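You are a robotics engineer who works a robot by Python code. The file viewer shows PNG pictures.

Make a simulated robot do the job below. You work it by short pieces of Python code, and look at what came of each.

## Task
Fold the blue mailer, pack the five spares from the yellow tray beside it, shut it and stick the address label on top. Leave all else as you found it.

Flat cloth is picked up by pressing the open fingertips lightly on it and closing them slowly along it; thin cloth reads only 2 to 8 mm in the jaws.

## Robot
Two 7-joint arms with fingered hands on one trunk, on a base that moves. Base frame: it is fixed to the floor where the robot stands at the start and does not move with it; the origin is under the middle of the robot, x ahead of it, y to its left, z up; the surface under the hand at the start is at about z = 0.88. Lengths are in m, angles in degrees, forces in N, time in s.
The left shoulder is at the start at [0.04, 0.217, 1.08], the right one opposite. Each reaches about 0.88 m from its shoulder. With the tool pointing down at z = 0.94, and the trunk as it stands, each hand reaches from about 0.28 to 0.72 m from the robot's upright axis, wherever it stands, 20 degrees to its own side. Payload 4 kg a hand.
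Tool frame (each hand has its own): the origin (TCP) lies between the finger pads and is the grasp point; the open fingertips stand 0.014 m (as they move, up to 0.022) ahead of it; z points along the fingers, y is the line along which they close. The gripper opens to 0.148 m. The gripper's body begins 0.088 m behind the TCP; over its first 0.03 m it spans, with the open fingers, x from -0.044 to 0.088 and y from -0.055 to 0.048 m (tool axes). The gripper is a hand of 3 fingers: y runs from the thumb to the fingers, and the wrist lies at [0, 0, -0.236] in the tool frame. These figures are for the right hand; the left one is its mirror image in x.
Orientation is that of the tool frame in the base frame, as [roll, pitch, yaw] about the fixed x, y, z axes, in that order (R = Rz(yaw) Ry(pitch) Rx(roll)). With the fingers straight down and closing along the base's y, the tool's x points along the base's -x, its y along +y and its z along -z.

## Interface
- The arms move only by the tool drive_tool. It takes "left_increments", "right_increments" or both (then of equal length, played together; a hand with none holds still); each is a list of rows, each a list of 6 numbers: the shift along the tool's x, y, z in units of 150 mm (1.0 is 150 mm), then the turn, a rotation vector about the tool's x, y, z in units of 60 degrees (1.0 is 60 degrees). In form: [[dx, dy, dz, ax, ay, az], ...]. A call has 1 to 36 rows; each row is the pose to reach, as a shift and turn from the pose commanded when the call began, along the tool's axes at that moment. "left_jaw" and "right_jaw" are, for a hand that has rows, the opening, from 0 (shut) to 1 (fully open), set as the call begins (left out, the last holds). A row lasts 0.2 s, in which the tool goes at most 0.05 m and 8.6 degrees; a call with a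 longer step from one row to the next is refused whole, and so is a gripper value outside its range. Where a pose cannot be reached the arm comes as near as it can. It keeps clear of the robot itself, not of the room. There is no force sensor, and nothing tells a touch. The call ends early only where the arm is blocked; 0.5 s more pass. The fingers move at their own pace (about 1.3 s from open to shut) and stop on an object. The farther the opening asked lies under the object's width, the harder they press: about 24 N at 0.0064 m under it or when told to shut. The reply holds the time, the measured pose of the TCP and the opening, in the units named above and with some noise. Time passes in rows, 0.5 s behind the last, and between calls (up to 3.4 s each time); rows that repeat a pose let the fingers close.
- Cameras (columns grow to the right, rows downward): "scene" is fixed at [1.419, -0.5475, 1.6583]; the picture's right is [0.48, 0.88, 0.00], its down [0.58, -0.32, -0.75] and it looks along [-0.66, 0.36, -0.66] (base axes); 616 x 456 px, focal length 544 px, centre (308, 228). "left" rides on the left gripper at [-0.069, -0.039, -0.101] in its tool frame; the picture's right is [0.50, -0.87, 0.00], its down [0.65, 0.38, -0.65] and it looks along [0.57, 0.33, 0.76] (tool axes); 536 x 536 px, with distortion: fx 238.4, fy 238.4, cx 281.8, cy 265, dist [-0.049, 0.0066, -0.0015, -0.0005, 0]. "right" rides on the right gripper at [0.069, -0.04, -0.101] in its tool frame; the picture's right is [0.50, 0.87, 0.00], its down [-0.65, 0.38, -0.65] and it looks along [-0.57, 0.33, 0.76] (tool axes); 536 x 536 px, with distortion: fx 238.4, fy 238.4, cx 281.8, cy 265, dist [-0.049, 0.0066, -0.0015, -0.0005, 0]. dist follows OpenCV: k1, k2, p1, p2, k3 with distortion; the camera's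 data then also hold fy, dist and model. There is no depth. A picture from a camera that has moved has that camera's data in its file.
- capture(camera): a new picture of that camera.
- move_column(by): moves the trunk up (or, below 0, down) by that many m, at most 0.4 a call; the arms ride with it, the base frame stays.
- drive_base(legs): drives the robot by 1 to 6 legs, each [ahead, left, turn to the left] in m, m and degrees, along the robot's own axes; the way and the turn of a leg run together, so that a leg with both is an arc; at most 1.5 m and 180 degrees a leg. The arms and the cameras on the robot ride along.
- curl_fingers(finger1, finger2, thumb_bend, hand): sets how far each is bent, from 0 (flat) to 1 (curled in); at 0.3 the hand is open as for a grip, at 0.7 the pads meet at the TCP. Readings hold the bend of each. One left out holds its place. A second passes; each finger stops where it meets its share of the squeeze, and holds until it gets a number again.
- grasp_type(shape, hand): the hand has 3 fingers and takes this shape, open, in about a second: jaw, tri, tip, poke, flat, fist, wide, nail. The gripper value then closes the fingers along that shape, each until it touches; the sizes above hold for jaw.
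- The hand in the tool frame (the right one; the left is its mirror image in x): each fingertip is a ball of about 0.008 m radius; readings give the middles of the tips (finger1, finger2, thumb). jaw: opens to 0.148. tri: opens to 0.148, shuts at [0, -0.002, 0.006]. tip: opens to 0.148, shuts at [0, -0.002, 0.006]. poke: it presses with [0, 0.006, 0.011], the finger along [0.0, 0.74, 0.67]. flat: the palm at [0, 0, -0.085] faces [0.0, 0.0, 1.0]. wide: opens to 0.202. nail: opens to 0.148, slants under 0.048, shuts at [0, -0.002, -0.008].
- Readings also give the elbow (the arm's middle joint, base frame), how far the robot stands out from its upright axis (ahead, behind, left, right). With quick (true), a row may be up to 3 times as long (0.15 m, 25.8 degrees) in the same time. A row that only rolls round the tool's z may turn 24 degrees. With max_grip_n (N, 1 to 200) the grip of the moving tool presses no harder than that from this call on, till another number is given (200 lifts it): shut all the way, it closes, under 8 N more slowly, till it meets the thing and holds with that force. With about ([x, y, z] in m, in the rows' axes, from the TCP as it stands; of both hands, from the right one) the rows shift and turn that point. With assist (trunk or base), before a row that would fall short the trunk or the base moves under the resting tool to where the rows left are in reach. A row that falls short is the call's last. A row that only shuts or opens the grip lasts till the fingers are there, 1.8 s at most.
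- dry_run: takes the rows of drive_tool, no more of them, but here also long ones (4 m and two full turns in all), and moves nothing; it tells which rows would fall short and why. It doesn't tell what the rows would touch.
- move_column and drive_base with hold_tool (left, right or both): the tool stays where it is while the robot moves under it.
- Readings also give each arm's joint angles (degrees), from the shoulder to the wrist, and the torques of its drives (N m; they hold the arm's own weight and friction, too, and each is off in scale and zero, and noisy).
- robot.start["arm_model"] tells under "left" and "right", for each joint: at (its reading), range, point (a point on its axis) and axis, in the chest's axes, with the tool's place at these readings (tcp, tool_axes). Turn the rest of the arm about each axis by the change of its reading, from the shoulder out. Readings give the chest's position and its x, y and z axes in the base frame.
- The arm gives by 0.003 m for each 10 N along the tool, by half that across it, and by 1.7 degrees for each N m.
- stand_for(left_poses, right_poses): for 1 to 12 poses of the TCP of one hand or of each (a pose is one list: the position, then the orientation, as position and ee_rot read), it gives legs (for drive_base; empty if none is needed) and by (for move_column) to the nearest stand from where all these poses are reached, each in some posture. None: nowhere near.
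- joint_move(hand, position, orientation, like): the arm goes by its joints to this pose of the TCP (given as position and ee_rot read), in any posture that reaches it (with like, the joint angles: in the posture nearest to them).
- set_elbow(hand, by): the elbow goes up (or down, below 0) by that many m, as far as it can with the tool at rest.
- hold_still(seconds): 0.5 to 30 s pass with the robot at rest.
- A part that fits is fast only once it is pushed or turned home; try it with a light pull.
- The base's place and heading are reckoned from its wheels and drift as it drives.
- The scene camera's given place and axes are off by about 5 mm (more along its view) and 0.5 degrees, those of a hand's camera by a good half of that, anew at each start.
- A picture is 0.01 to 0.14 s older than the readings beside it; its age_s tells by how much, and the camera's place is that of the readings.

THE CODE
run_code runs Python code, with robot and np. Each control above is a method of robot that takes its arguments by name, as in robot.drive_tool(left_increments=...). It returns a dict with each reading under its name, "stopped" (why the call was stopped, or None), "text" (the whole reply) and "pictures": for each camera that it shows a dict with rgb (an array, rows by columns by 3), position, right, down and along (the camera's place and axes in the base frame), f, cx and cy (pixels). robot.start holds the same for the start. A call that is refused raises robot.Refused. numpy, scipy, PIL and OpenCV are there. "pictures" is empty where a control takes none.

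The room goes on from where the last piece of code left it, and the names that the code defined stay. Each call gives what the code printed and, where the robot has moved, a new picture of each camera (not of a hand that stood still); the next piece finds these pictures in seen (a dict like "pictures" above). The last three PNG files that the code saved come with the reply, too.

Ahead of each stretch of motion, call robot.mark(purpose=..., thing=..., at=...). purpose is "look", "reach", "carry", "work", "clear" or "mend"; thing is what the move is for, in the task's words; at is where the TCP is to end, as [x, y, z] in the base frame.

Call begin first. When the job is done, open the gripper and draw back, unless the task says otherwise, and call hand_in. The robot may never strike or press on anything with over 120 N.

Request:
begin()

```text
The code runs in /workdir/runs/start0.
time_s: 0.0
left_position: [0.4798, 0.1008, 1.0817]
left_ee_rot: [179.9, 0.1, -179.9]
left_finger_gap: 0.1481
left_shape: jaw
left_bend: [0.3, 0.3, 0.3]
left_fingertips: [[-0.0715, 0.0405, 0.0059], [0.0709, 0.0412, 0.0059], [-0.0005, -0.0821, 0.0051]]
left_joint angles: [122.7, 23.7, -96.2, 87.6, -102.4, 121.7, -67.3]
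left_joint torques: [17.09, 0.67, 5.47, -3.06, -0.16, 0.02, 0.0]
left_elbow: [0.3321, 0.3373, 1.2661]
right_position: [0.4526, -0.27, 1.1474]
right_ee_rot: [180.0, -0.1, 179.9]
right_finger_gap: 0.148
right_shape: jaw
right_bend: [0.3, 0.3, 0.3]
right_fingertips: [[0.0706, 0.0403, 0.006], [-0.0706, 0.041, 0.0059], [-0.0002, -0.082, 0.0056]]
right_joint angles: [133.0, 42.2, -100.4, 86.9, -114.6, 142.5, 81.6]
right_joint torques: [10.97, -4.47, 5.62, -1.72, 0.17, -0.08, -0.04]
right_elbow: [0.2569, -0.4387, 1.2771]
trunk travel left (down, up): [-0.25, 0.256]
robot x, y, heading: [0.0006, -0.0001, 0.1]
stands out: [0.575, 0.276, 0.403, 0.514]
chest position: [0.0038, 0.0002, 1.0786]
chest axes: [[1.0, 0.0, -0.0044], [0.0, 1.0, 0.0007], [0.0044, -0.0007, 1.0]]
at 0 s; pictures: scene, right, left
```

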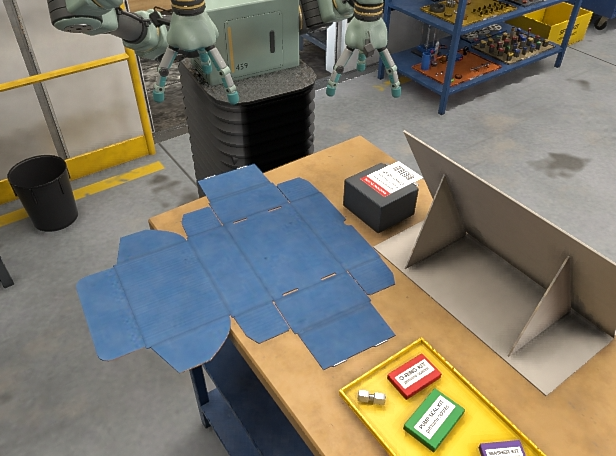

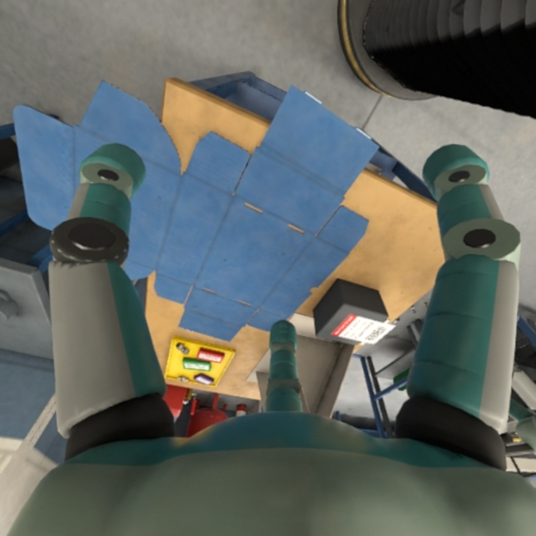

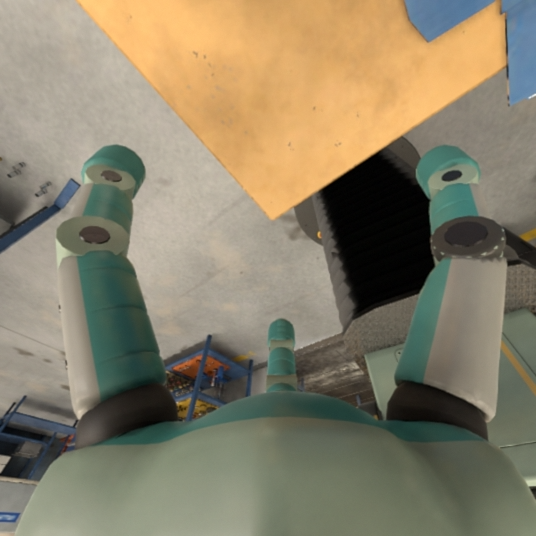

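```python
import numpy as np, cv2, json
from PIL import Image
print(robot.start.keys())
for k,v in robot.start.items():
    if k not in('pictures','text'): print(k, v)
P=robot.start['pictures']
for k,p in P.items():
    print(k,{a:b for a,b in p.items() if a!='rgb'})
def up(img,box=None,s=2,name='a.png'):
    im=Image.fromarray(img)
    if box: im=im.crop(box)
    im=im.resize((im.width*s,im.height*s),Image.LANCZOS); im.save(name); return name
up(P['scene']['rgb'],s=3,name='scene.png')
up(P['right']['rgb'],s=3,name='right.png')
print([m for m in dir(robot) if not m.startswith('_')])
```

```text
dict_keys(['stopped', 'text', 'time_s', 'left_position', 'left_ee_rot', 'left_finger_gap', 'left_shape', 'left_bend', 'left_fingertips', 'left_joint angles', 'left_joint torques', 'left_elbow', 'right_position', 'right_ee_rot', 'right_finger_gap', 'right_shape', 'right_bend', 'right_fingertips', 'right_joint angles', 'right_joint torques', 'right_elbow', 'trunk travel left (down, up)', 'robot x, y, heading', 'stands out', 'chest position', 'chest axes', 'pictures', 'arm_model'])
stopped None
time_s 0.0
left_position [0.4798, 0.1008, 1.0817]
left_ee_rot [179.9, 0.1, -179.9]
left_finger_gap 0.1481
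left_shape jaw
left_bend [0.3, 0.3, 0.3]
left_fingertips [[-0.0715, 0.0405, 0.0059], [0.0709, 0.0412, 0.0059], [-0.0005, -0.0821, 0.0051]]
left_joint angles [122.7, 23.7, -96.2, 87.6, -102.4, 121.7, -67.3]
left_joint torques [17.09, 0.67, 5.47, -3.06, -0.16, 0.02, 0.0]
left_elbow [0.3321, 0.3373, 1.2661]
right_position [0.4526, -0.27, 1.1474]
right_ee_rot [180.0, -0.1, 179.9]
right_finger_gap 0.148
right_shape jaw
right_bend [0.3, 0.3, 0.3]
right_fingertips [[0.0706, 0.0403, 0.006], [-0.0706, 0.041, 0.0059], [-0.0002, -0.082, 0.0056]]
right_joint angles [133.0, 42.2, -100.4, 86.9, -114.6, 142.5, 81.6]
right_joint torques [10.97, -4.47, 5.62, -1.72, 0.17, -0.08, -0.04]
right_elbow [0.2569, -0.4387, 1.2771]
trunk travel left (down, up) [-0.25, 0.256]
robot x, y, heading [0.0006, -0.0001, 0.1]
stands out [0.575, 0.276, 0.403, 0.514]
chest position [0.0038, 0.0002, 1.0786]
chest axes [[1.0, 0.0, -0.0044], [0.0, 1.0, 0.0007], [0.0044, -0.0007, 1.0]]
arm_model {'left': {'at': [122.7, 23.67, -96.23, 87.63, -102.42, 121.65, -67.33], 'range': [[-66.0, 170.0], [-23.0, 147.0], [-147.0, 147.0], [2.0, 144.0], [-164.0, 164.0], [-164.0, 164.0], [-172.0, 172.0]], 'point': [[0.0352, 0.1472, 0.0009], [0.0352, 0.2173, 0.0008], [0.1194, 0.2614, 0.0554], [0.3278, 0.3367, 0.1865], [0.3882, 0.2706, 0.2144], [0.4685, 0.1019, 0.2421], [0.469, 0.1019, 0.1871]], 'axis': [[0.0, -1.0, 0.0007], [-0.5439, 0.0006, 0.8391], [-0.7685, -0.4019, -0.4979], [0.5042, 0.0988, -0.8579], [-0.4254, 0.893, -0.1471], [0.3289, 0.7996, 0.5025], [-0.008, 0.0004, 1.0]], 'slides': [False, False, False, False, False, False, False], 'tcp': [0.4704, 0.1018, 0.0065], 'tool_axes': [[-1.0, -0.001, -0.008], [-0.001, 1.0, -0.0004], [0.008, -0.0004, -1.0]]}, 'right': {'at': [133.05, 42.21, -100.35, 86.86, -114.65, 142.48, 81.56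], 'range': [[-66.0, 170.0], [-23.0, 147.0], [-147.0, 147.0], [2.0, 144.0], [-164.0, 164.0], [-164.0, 164.0], [-172.0, 172.0]], 'point': [[0.0352, -0.1456, 0.0011], [0.0352, -0.2158, 0.0011], [0.0943, -0.2894, 0.0569], [0.2503, -0.4391, 0.1965], [0.3217, -0.3991, 0.2423], [0.4413, -0.2685, 0.3083], [0.4417, -0.2685, 0.2533]], 'axis': [[0.0, -1.0, 0.0007], [0.6858, -0.0005, -0.7278], [0.5391, -0.6715, 0.5085], [-0.5868, 0.1337, 0.7986], [0.6329, 0.691, 0.3493], [0.1309, 0.8564, -0.4994], [0.0078, -0.0002, -1.0]], 'slides': [False, False, False, False, False, False, False], 'tcp': [0.4431, -0.2686, 0.0726], 'tool_axes': [[-1.0, -0.0001, -0.0078], [-0.0001, 1.0, -0.0002], [0.0078, -0.0002, -1.0]]}}
scene {'position': array([ 1.419 , -0.5475,  1.6583]), 'right': array([0.477 , 0.8789, 0.    ]), 'down': array([ 0.5805, -0.315 , -0.7509]), 'along': array([-0.6599,  0.3581, -0.6605]), 'f': 543.6, 'cx': 308.0, 'cy': 228.0, 'age_s': 0.045}
right {'position': array([ 0.3859, -0.3117,  1.2475]), 'right': array([-0.4995,  0.8664,  0.0013]), 'down': array([0.6549, 0.3766, 0.6551]), 'along': array([ 0.5671,  0.3281, -0.7555]), 'f': 238.4, 'cx': 281.8, 'cy': 265.0, 'fy': 238.4, 'dist': array([-0.049 ,  0.0066, -0.0015, -0.0005,  0.    ]), 'model': 'radial', 'age_s': 0.024}
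left {'position': array([0.5497, 0.06  , 1.1815]), 'right': array([-0.4986, -0.8668, -0.0016]), 'down': array([-0.6554,  0.3758,  0.6551]), 'along': array([-0.5673,  0.3277, -0.7555]), 'f': 238.4, 'cx': 281.8, 'cy': 265.0, 'fy': 238.4, 'dist': array([-0.049 ,  0.0066, -0.0015, -0.0005,  0.    ]), 'model': 'radial', 'age_s': 0.041}
['Refused', 'start']
at 0 s; pictures: scene.png, right.png
```

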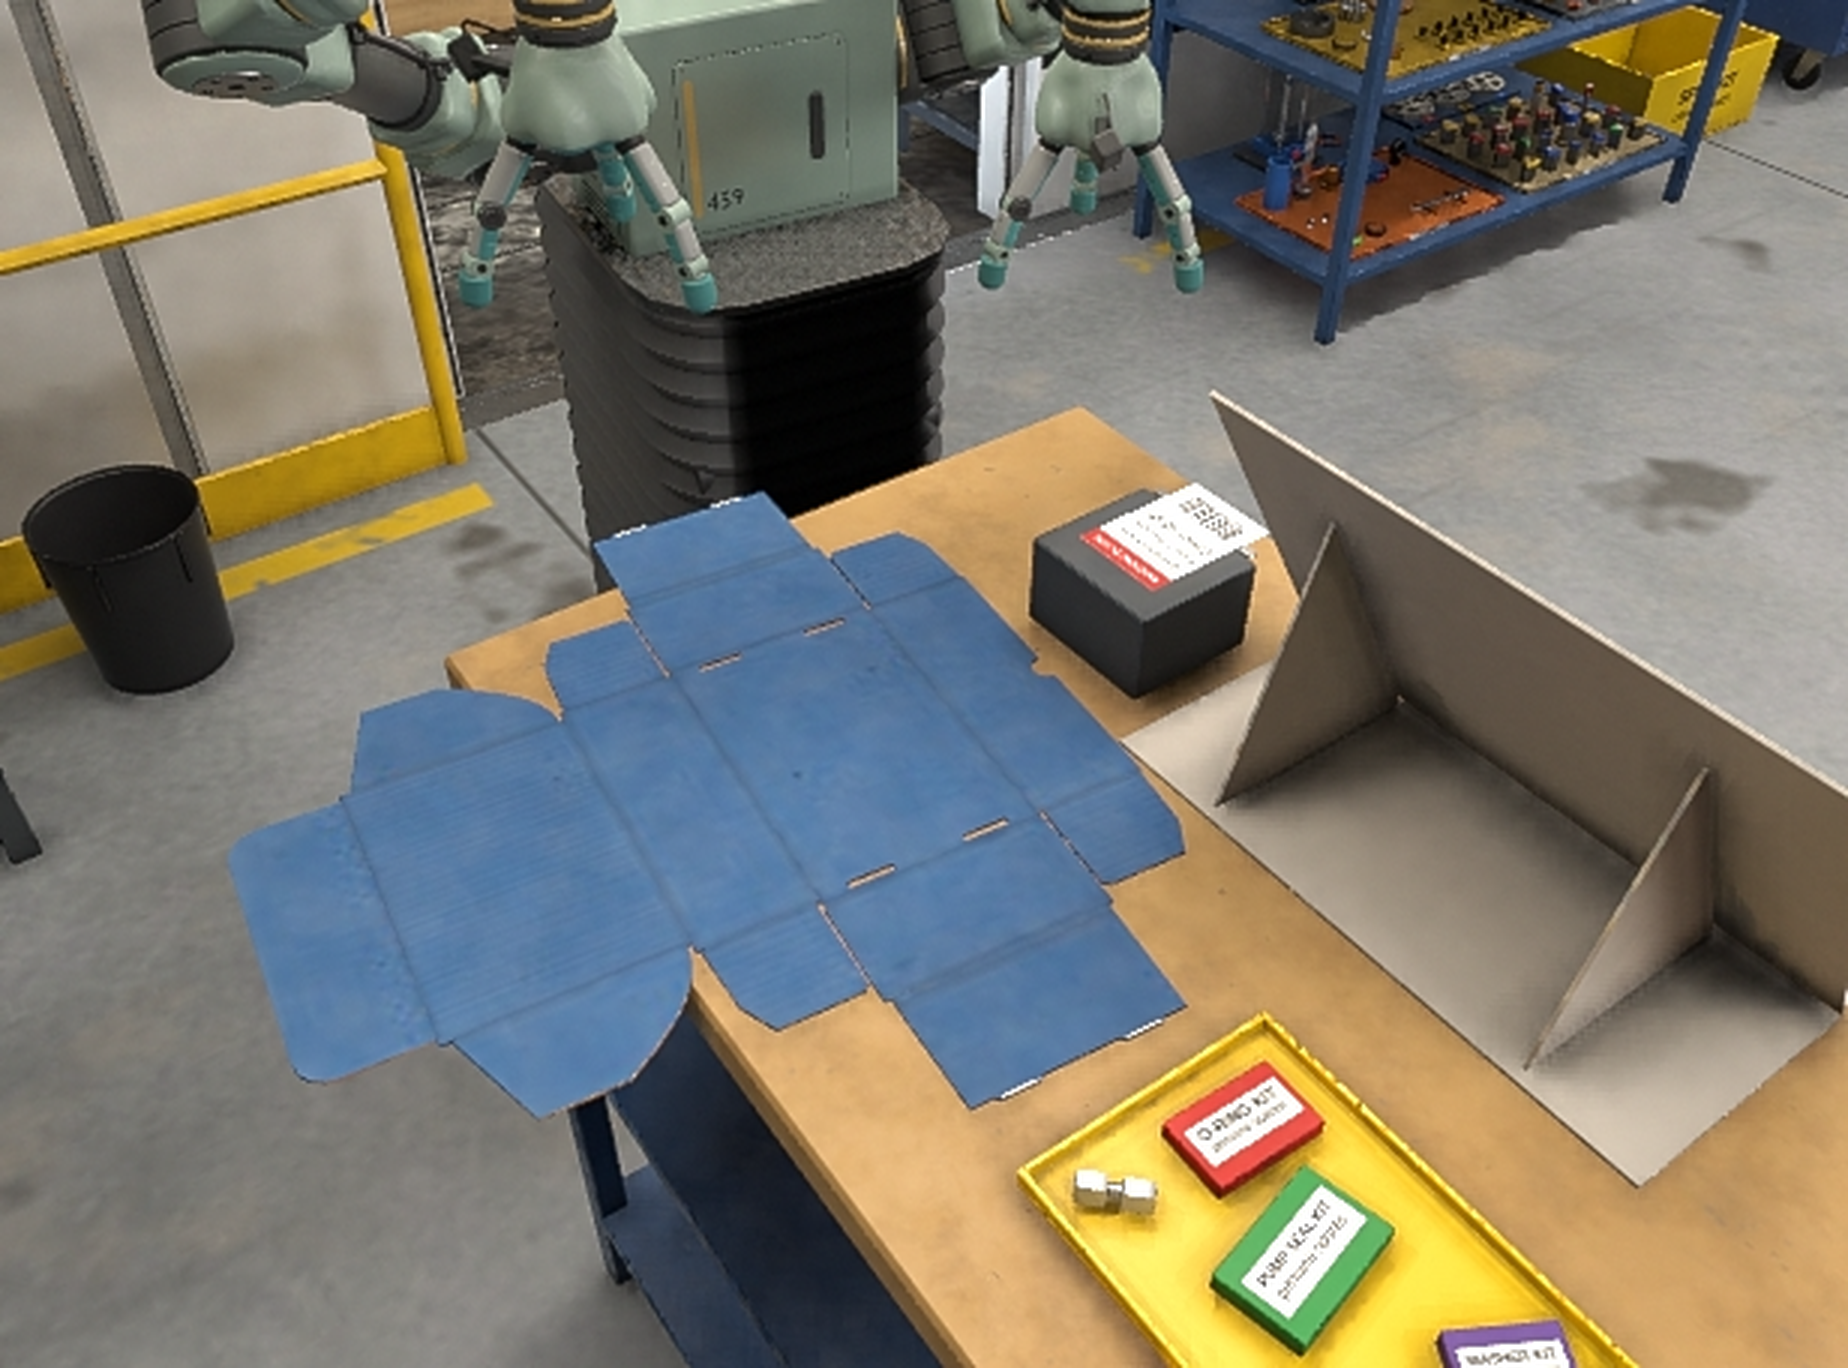

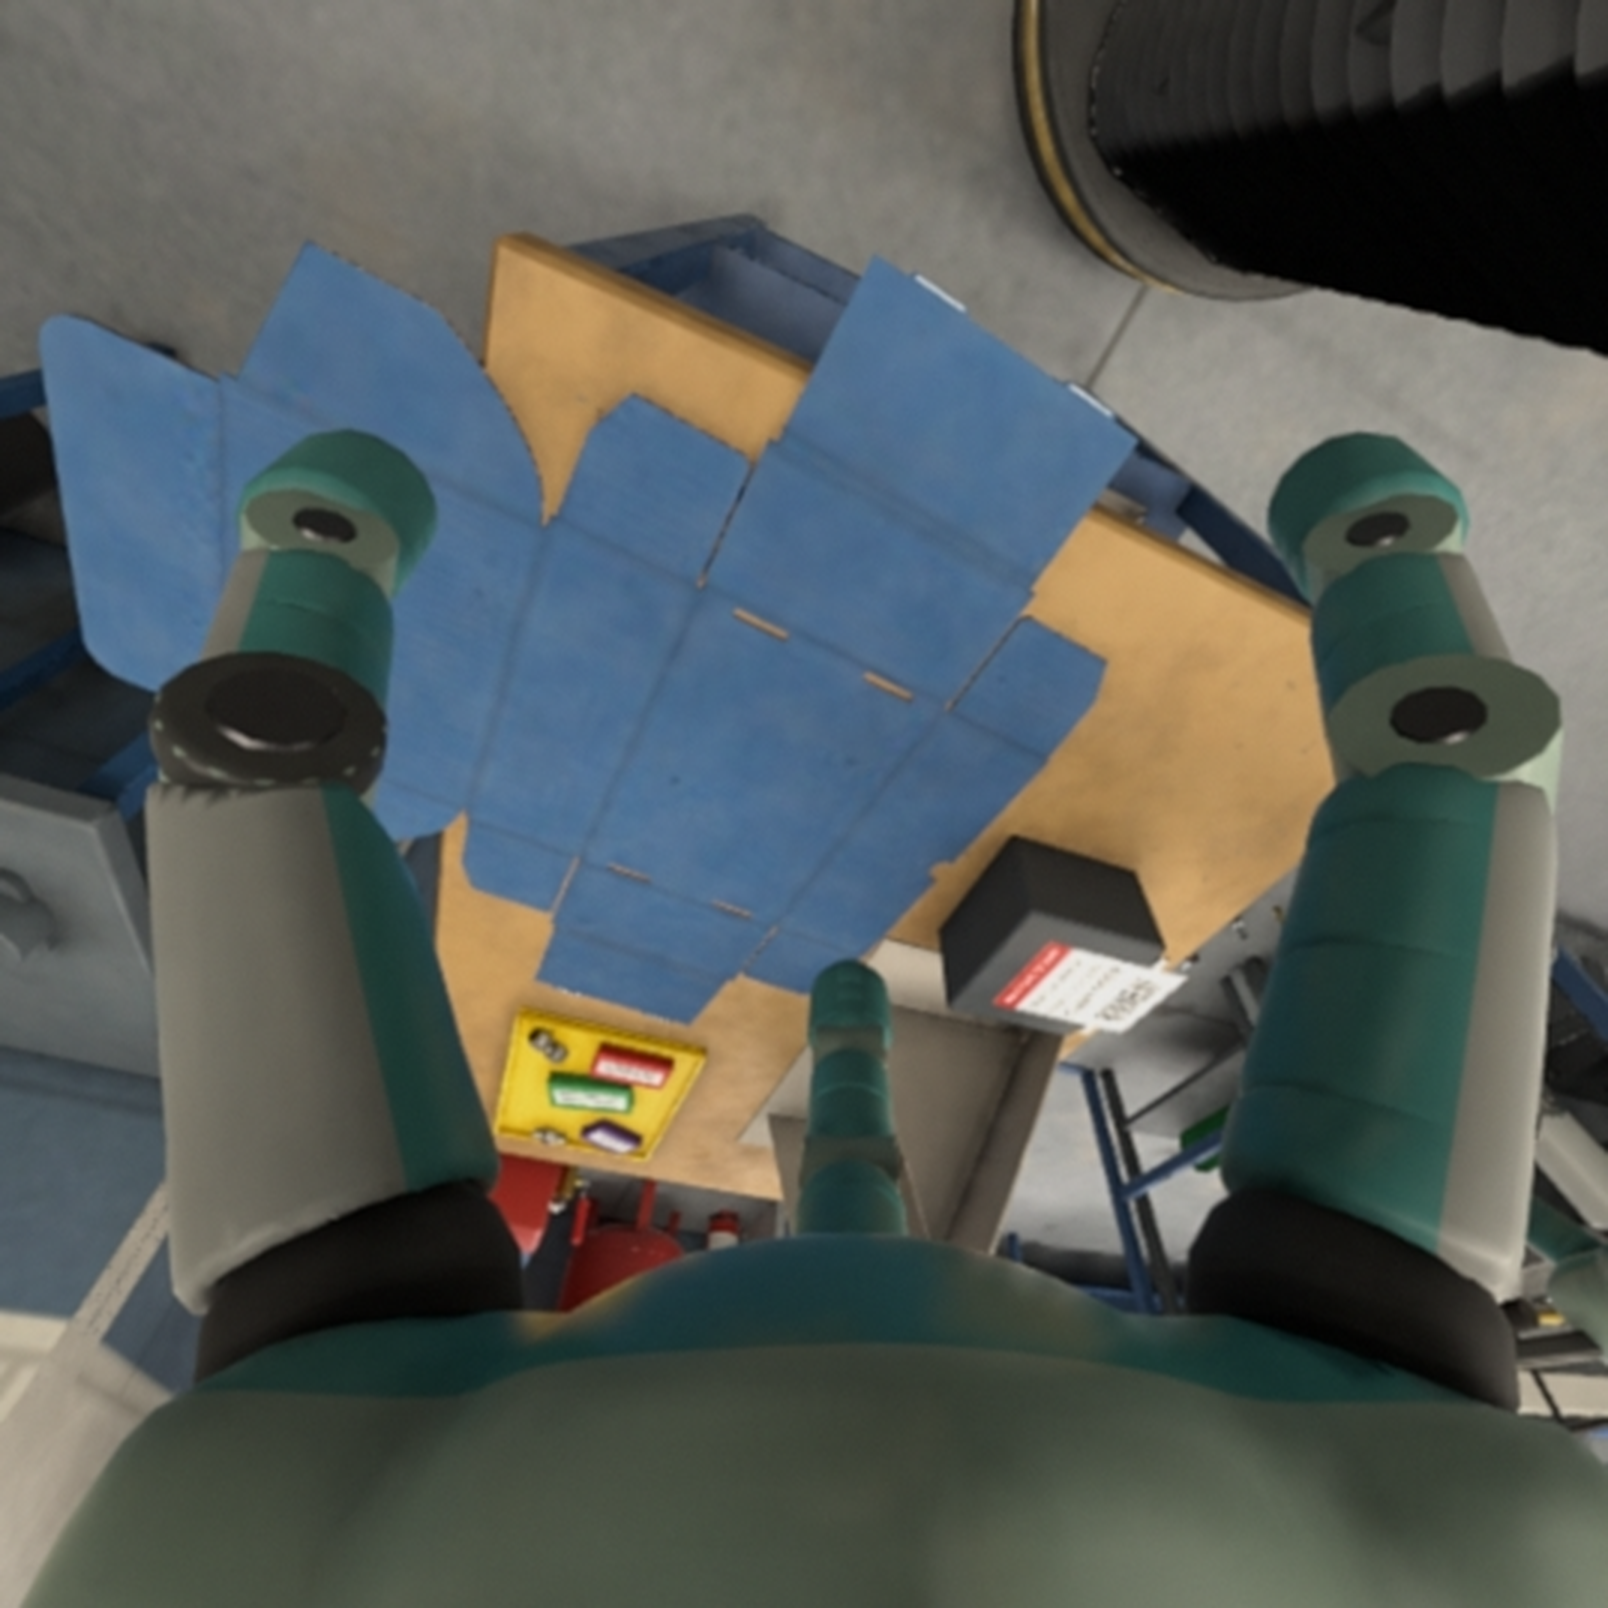

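```python
from scipy.spatial.transform import Rotation as Rot
def ray(p,u,v):
    K=np.array([[p['f'],0,p['cx']],[0,p.get('fy',p['f']),p['cy']],[0,0,1]])
    if 'dist' in p:
        xy=cv2.undistortPointsIter(np.array([[[u,v]]],float),K,np.array(p['dist'],float),None,None,(3,50,1e-9))[0,0]
    else: xy=np.array([(u-p['cx'])/p['f'],(v-p['cy'])/p['f']])
    d=xy[0]*np.array(p['right'])+xy[1]*np.array(p['down'])+np.array(p['along'])
    return np.array(p['position']),d/np.linalg.norm(d)
def onz(p,u,v,z):
    o,d=ray(p,u,v); return o+d*(z-o[2])/d[2]
def proj(p,X):
    X=np.asarray(X,float); D=X-np.array(p['position'])
    x=D@np.array(p['right']);y=D@np.array(p['down']);z=D@np.array(p['along'])
    x=x/z;y=y/z
    if 'dist' in p:
        k1,k2,p1,p2,k3=p['dist']; r2=x*x+y*y; g=1+k1*r2+k2*r2**2+k3*r2**3
        x,y=x*g+2*p1*x*y+p2*(r2+2*x*x), y*g+p1*(r2+2*y*y)+2*p2*x*y
    return np.stack([p['f']*x+p['cx'],p.get('fy',p['f'])*y+p['cy']],-1)
def tri(*obs):
    A=np.zeros((3,3));b=np.zeros(3);rs=[]
    for p,u,v in obs:
        o,d=ray(p,u,v);M=np.eye(3)-np.outer(d,d);A+=M;b+=M@o;rs.append((o,d))
    X=np.linalg.solve(A,b)
    return X,[float(np.linalg.norm(np.cross(X-o,d))) for o,d in rs]
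np.set_printoptions(precision=4,suppress=True,linewidth=160)
def s3(u,v): return (u+.5)/3-.5,(v+.5)/3-.5
pairs={'innerA':((595,543),(876,255)),'innerB':((763,491),(1137,439)),'baseNR':((670,676),(702,586)),'baseNL':((868,606),(948,708)),'baseFR':((821,905),(579,858)),'baseFL':((1043,812),(778,928)),'farinA':((972,1108),(537,980)),'farinB':((1186,1006),(689,1024)),'lidflap':((361,713),(308,241)),'tablecorner':((445,660),(497,238)),'lidhinge':((561,719),(547,523)),'lidhingeF':((694,948),(465,812)),'label1':((1080,537),(1054,942)),'label2':((1157,591),(991,1002)),'label3':((1270,534),(1123,1033)),'label4':((1196,483),(1189,977)),'blk':((1032,541),(1013,836)),'tray':((1018,1172),(521,1009)),'tray2':((1263,1012),(708,1048))}
for k,(a,b) in pairs.items():
    print(k,*tri((P['scene'],*s3(*a)),(P['right'],*s3(*b))))
def ortho(p,z,x0,x1,y0,y1,res=0.001):
    xs=np.arange(x1,x0,-res);ys=np.arange(y1,y0,-res)
    G=np.stack(np.meshgrid(xs,ys,indexing='ij'),-1);G=np.concatenate([G,np.full(G.shape[:2]+(1,),z)],-1)
    uv=proj(p,G).astype(np.float32)
    im=cv2.remap(p['rgb'],uv[...,0],uv[...,1],cv2.INTER_CUBIC)
    return im
def grid(im,x0,x1,y0,y1,res,step=0.05):
    im=im.copy()
    for x in np.arange(np.ceil(x0/step)*step,x1,step):
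        r=int(round((x1-x)/res)); cv2.line(im,(0,r),(12,r),(255,255,0),1); cv2.putText(im,'%.2f'%x,(14,r+4),0,0.45,(255,255,0),1)
        for y in np.arange(np.ceil(y0/step)*step,y1,step):
            c=int(round((y1-y)/res)); cv2.drawMarker(im,(c,r),(255,0,0),0,5,1)
    for y in np.arange(np.ceil(y0/step)*step,y1,step):
        c=int(round((y1-y)/res)); cv2.line(im,(c,0),(c,12),(255,255,0),1); cv2.putText(im,'%.2f'%y,(c-18,26),0,0.42,(255,255,0),1)
    return im
B=(0.2,1.35,-0.7,0.35)
for c in('scene','right'):
    Image.fromarray(grid(ortho(P[c],0.882,*B,0.0008),*B,0.0008)).save('o_%s.png'%c)
```

```text
innerA [ 0.3971 -0.2882  0.905 ] [0.0036360028867751053, 0.0036360028867751517]
innerB [ 0.395  -0.1471  0.9024] [0.006678584797122608, 0.006678584797122607]
baseNR [ 0.5626 -0.293   0.8964] [0.003549406456984808, 0.0035494064569848494]
baseNL [ 0.5616 -0.1356  0.8967] [0.005500910313093275, 0.005500910313093244]
baseFR [ 0.8024 -0.29    0.8907] [0.003929484205010292, 0.003929484205010237]
baseFL [ 0.8019 -0.1295  0.8914] [0.004937196036319445, 0.004937196036319473]
farinA [ 0.9735 -0.2797  0.8893] [0.003349007920733915, 0.00334900792073393]
farinB [ 0.9736 -0.1374  0.8892] [0.004822611387160856, 0.004822611387160863]
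lidflap [ 0.5015 -0.4918  0.8995] [0.0009613662289987228, 0.0009613662289987329]
tablecorner [ 0.466  -0.4252  0.8942] [0.0005163843384548673, 0.0005163843384549448]
lidhinge [ 0.569  -0.3743  0.8968] [0.0018017936747750755, 0.0018017936747750532]
lidhingeF [ 0.7965 -0.3715  0.8913] [0.0034326058593963996, 0.003432605859396532]
label1 [ 0.6421 -0.0035  0.9646] [0.005284534347433367, 0.005284534347433338]
label2 [0.7205 0.0076 0.9634] [0.007259709606402321, 0.00725970960640224]
label3 [0.7035 0.1193 0.9636] [0.005081722037447238, 0.005081722037447413]
label4 [0.6272 0.1085 0.9641] [0.006225751025998764, 0.006225751025998885]
blk [ 0.6085 -0.0389  0.9343] [0.025562304960543715, 0.025562304960543732]
tray [ 1.0218 -0.2805  0.8929] [0.004524951372584993, 0.004524951372585019]
tray2 [ 1.0011 -0.105   0.8927] [0.006801551856405368, 0.006801551856405519]
at 0 s; pictures: o_scene.png, o_right.png
```

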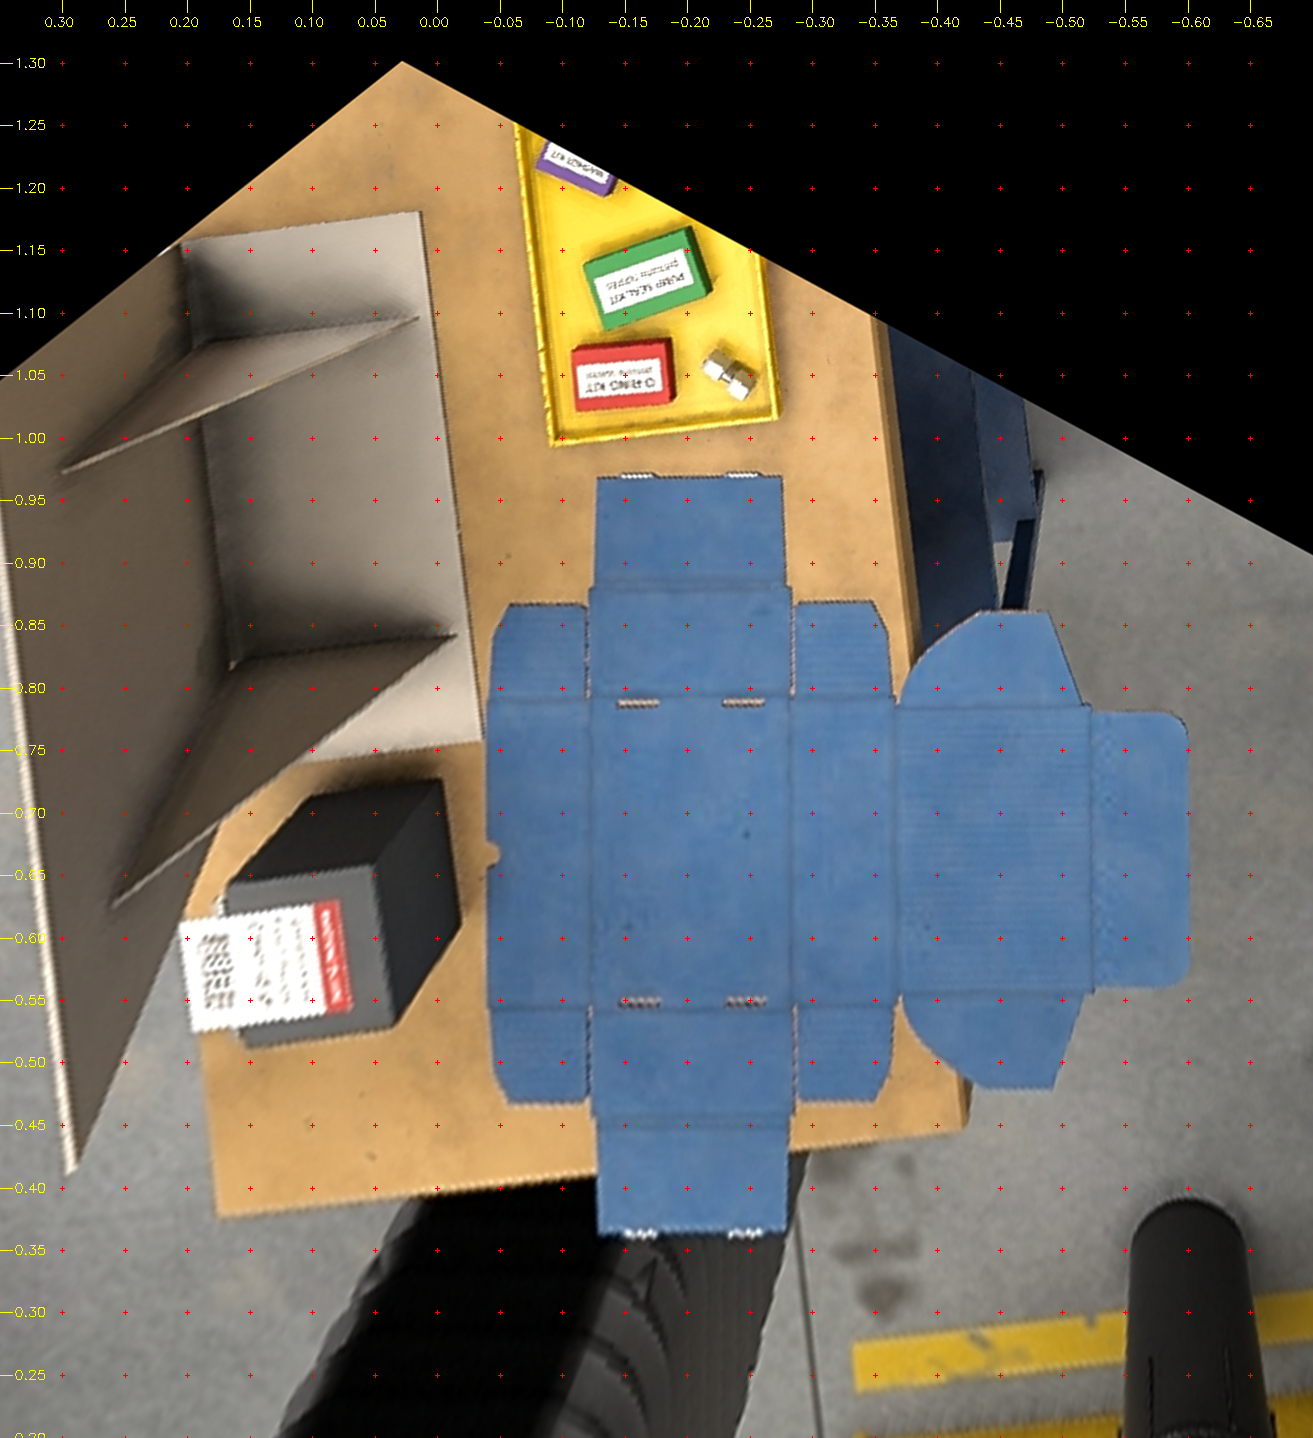

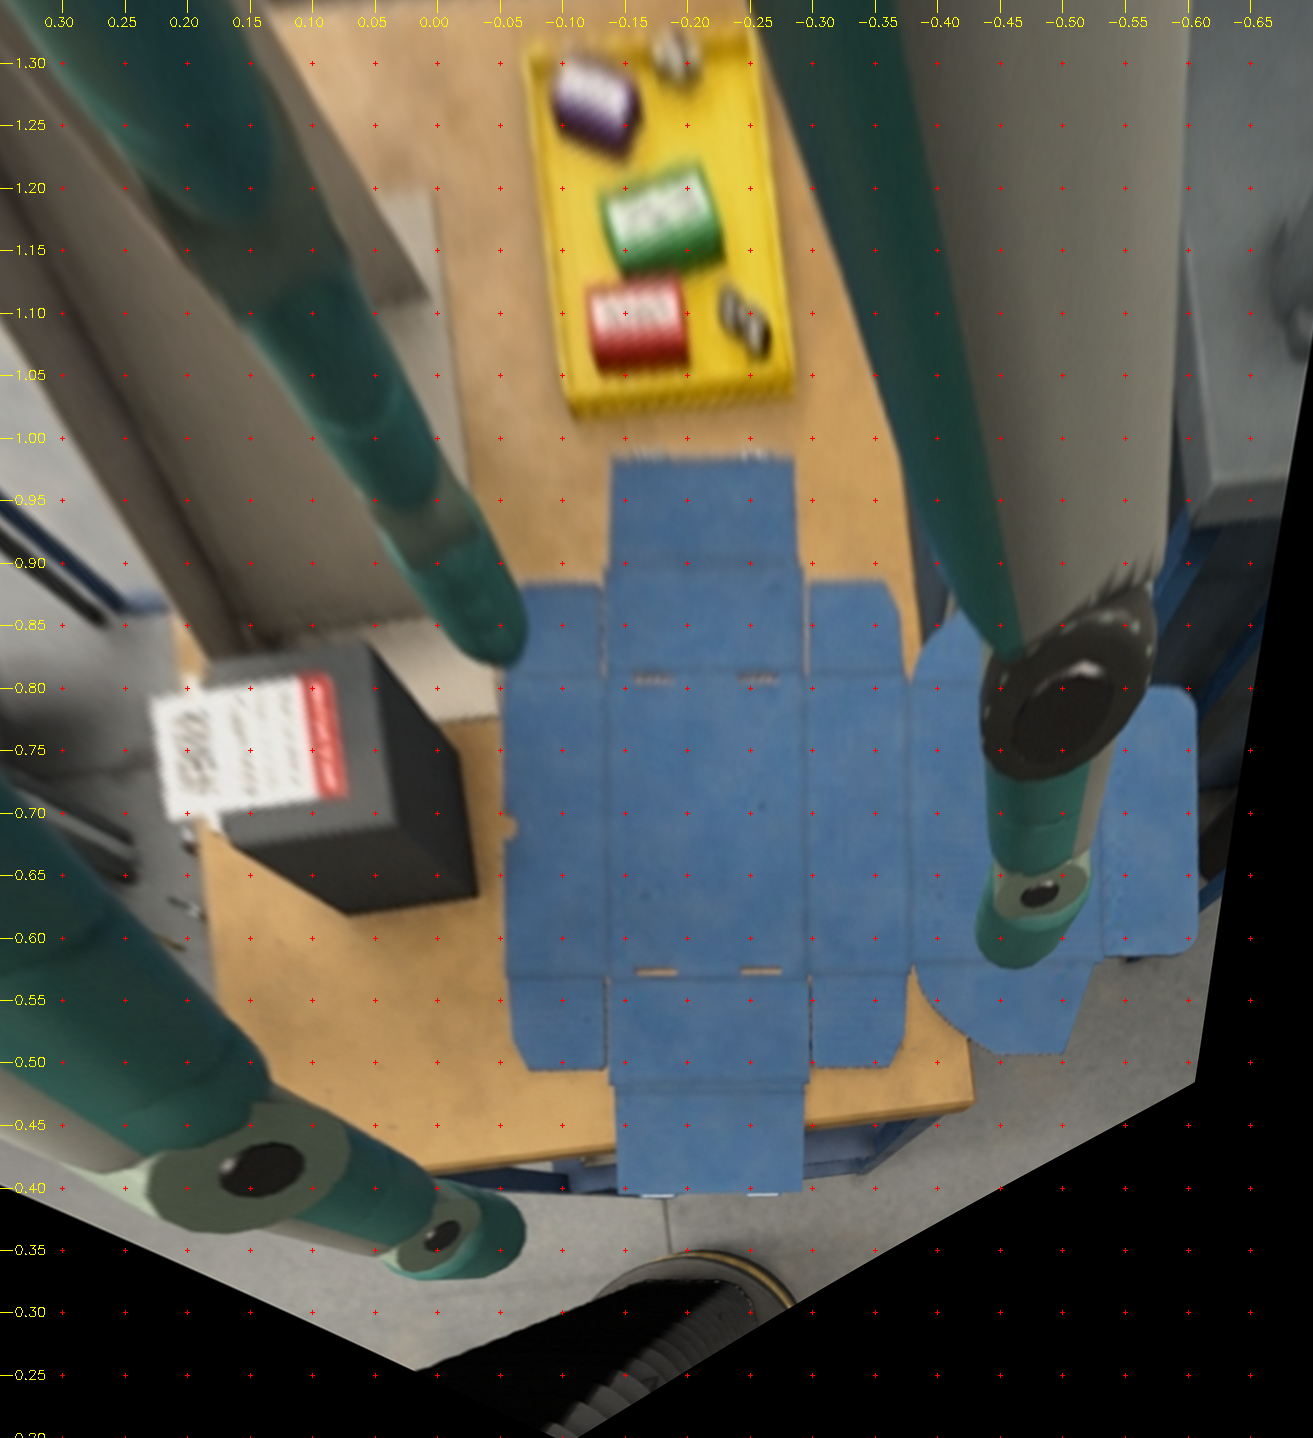

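```python
import time
def avg(cam,n=6):
    ps=[robot.capture(camera=cam)['pictures'][cam] for i in range(n)]
    p=dict(ps[-1]); p['rgb']=np.clip(np.mean([q['rgb'].astype(float) for q in ps],0)+.5,0,255).astype(np.uint8)
    for k in('position','right','down','along'): p[k]=np.mean([q[k] for q in ps],0)
    return p
t=time.time()
S0=avg('scene');R0=avg('right');L0=avg('left');print(time.time()-t)
print(robot.capture(camera='scene')['text'])
up(S0['rgb'],(180,150,420,390),7,'a.png')
up(S0['rgb'],(60,190,260,390),7,'b.png')
up(R0['rgb'],(140,70,400,350),6,'c.png')
```

```text
19.267266750335693
taken
at 0 s; pictures: a.png, b.png, c.png
```

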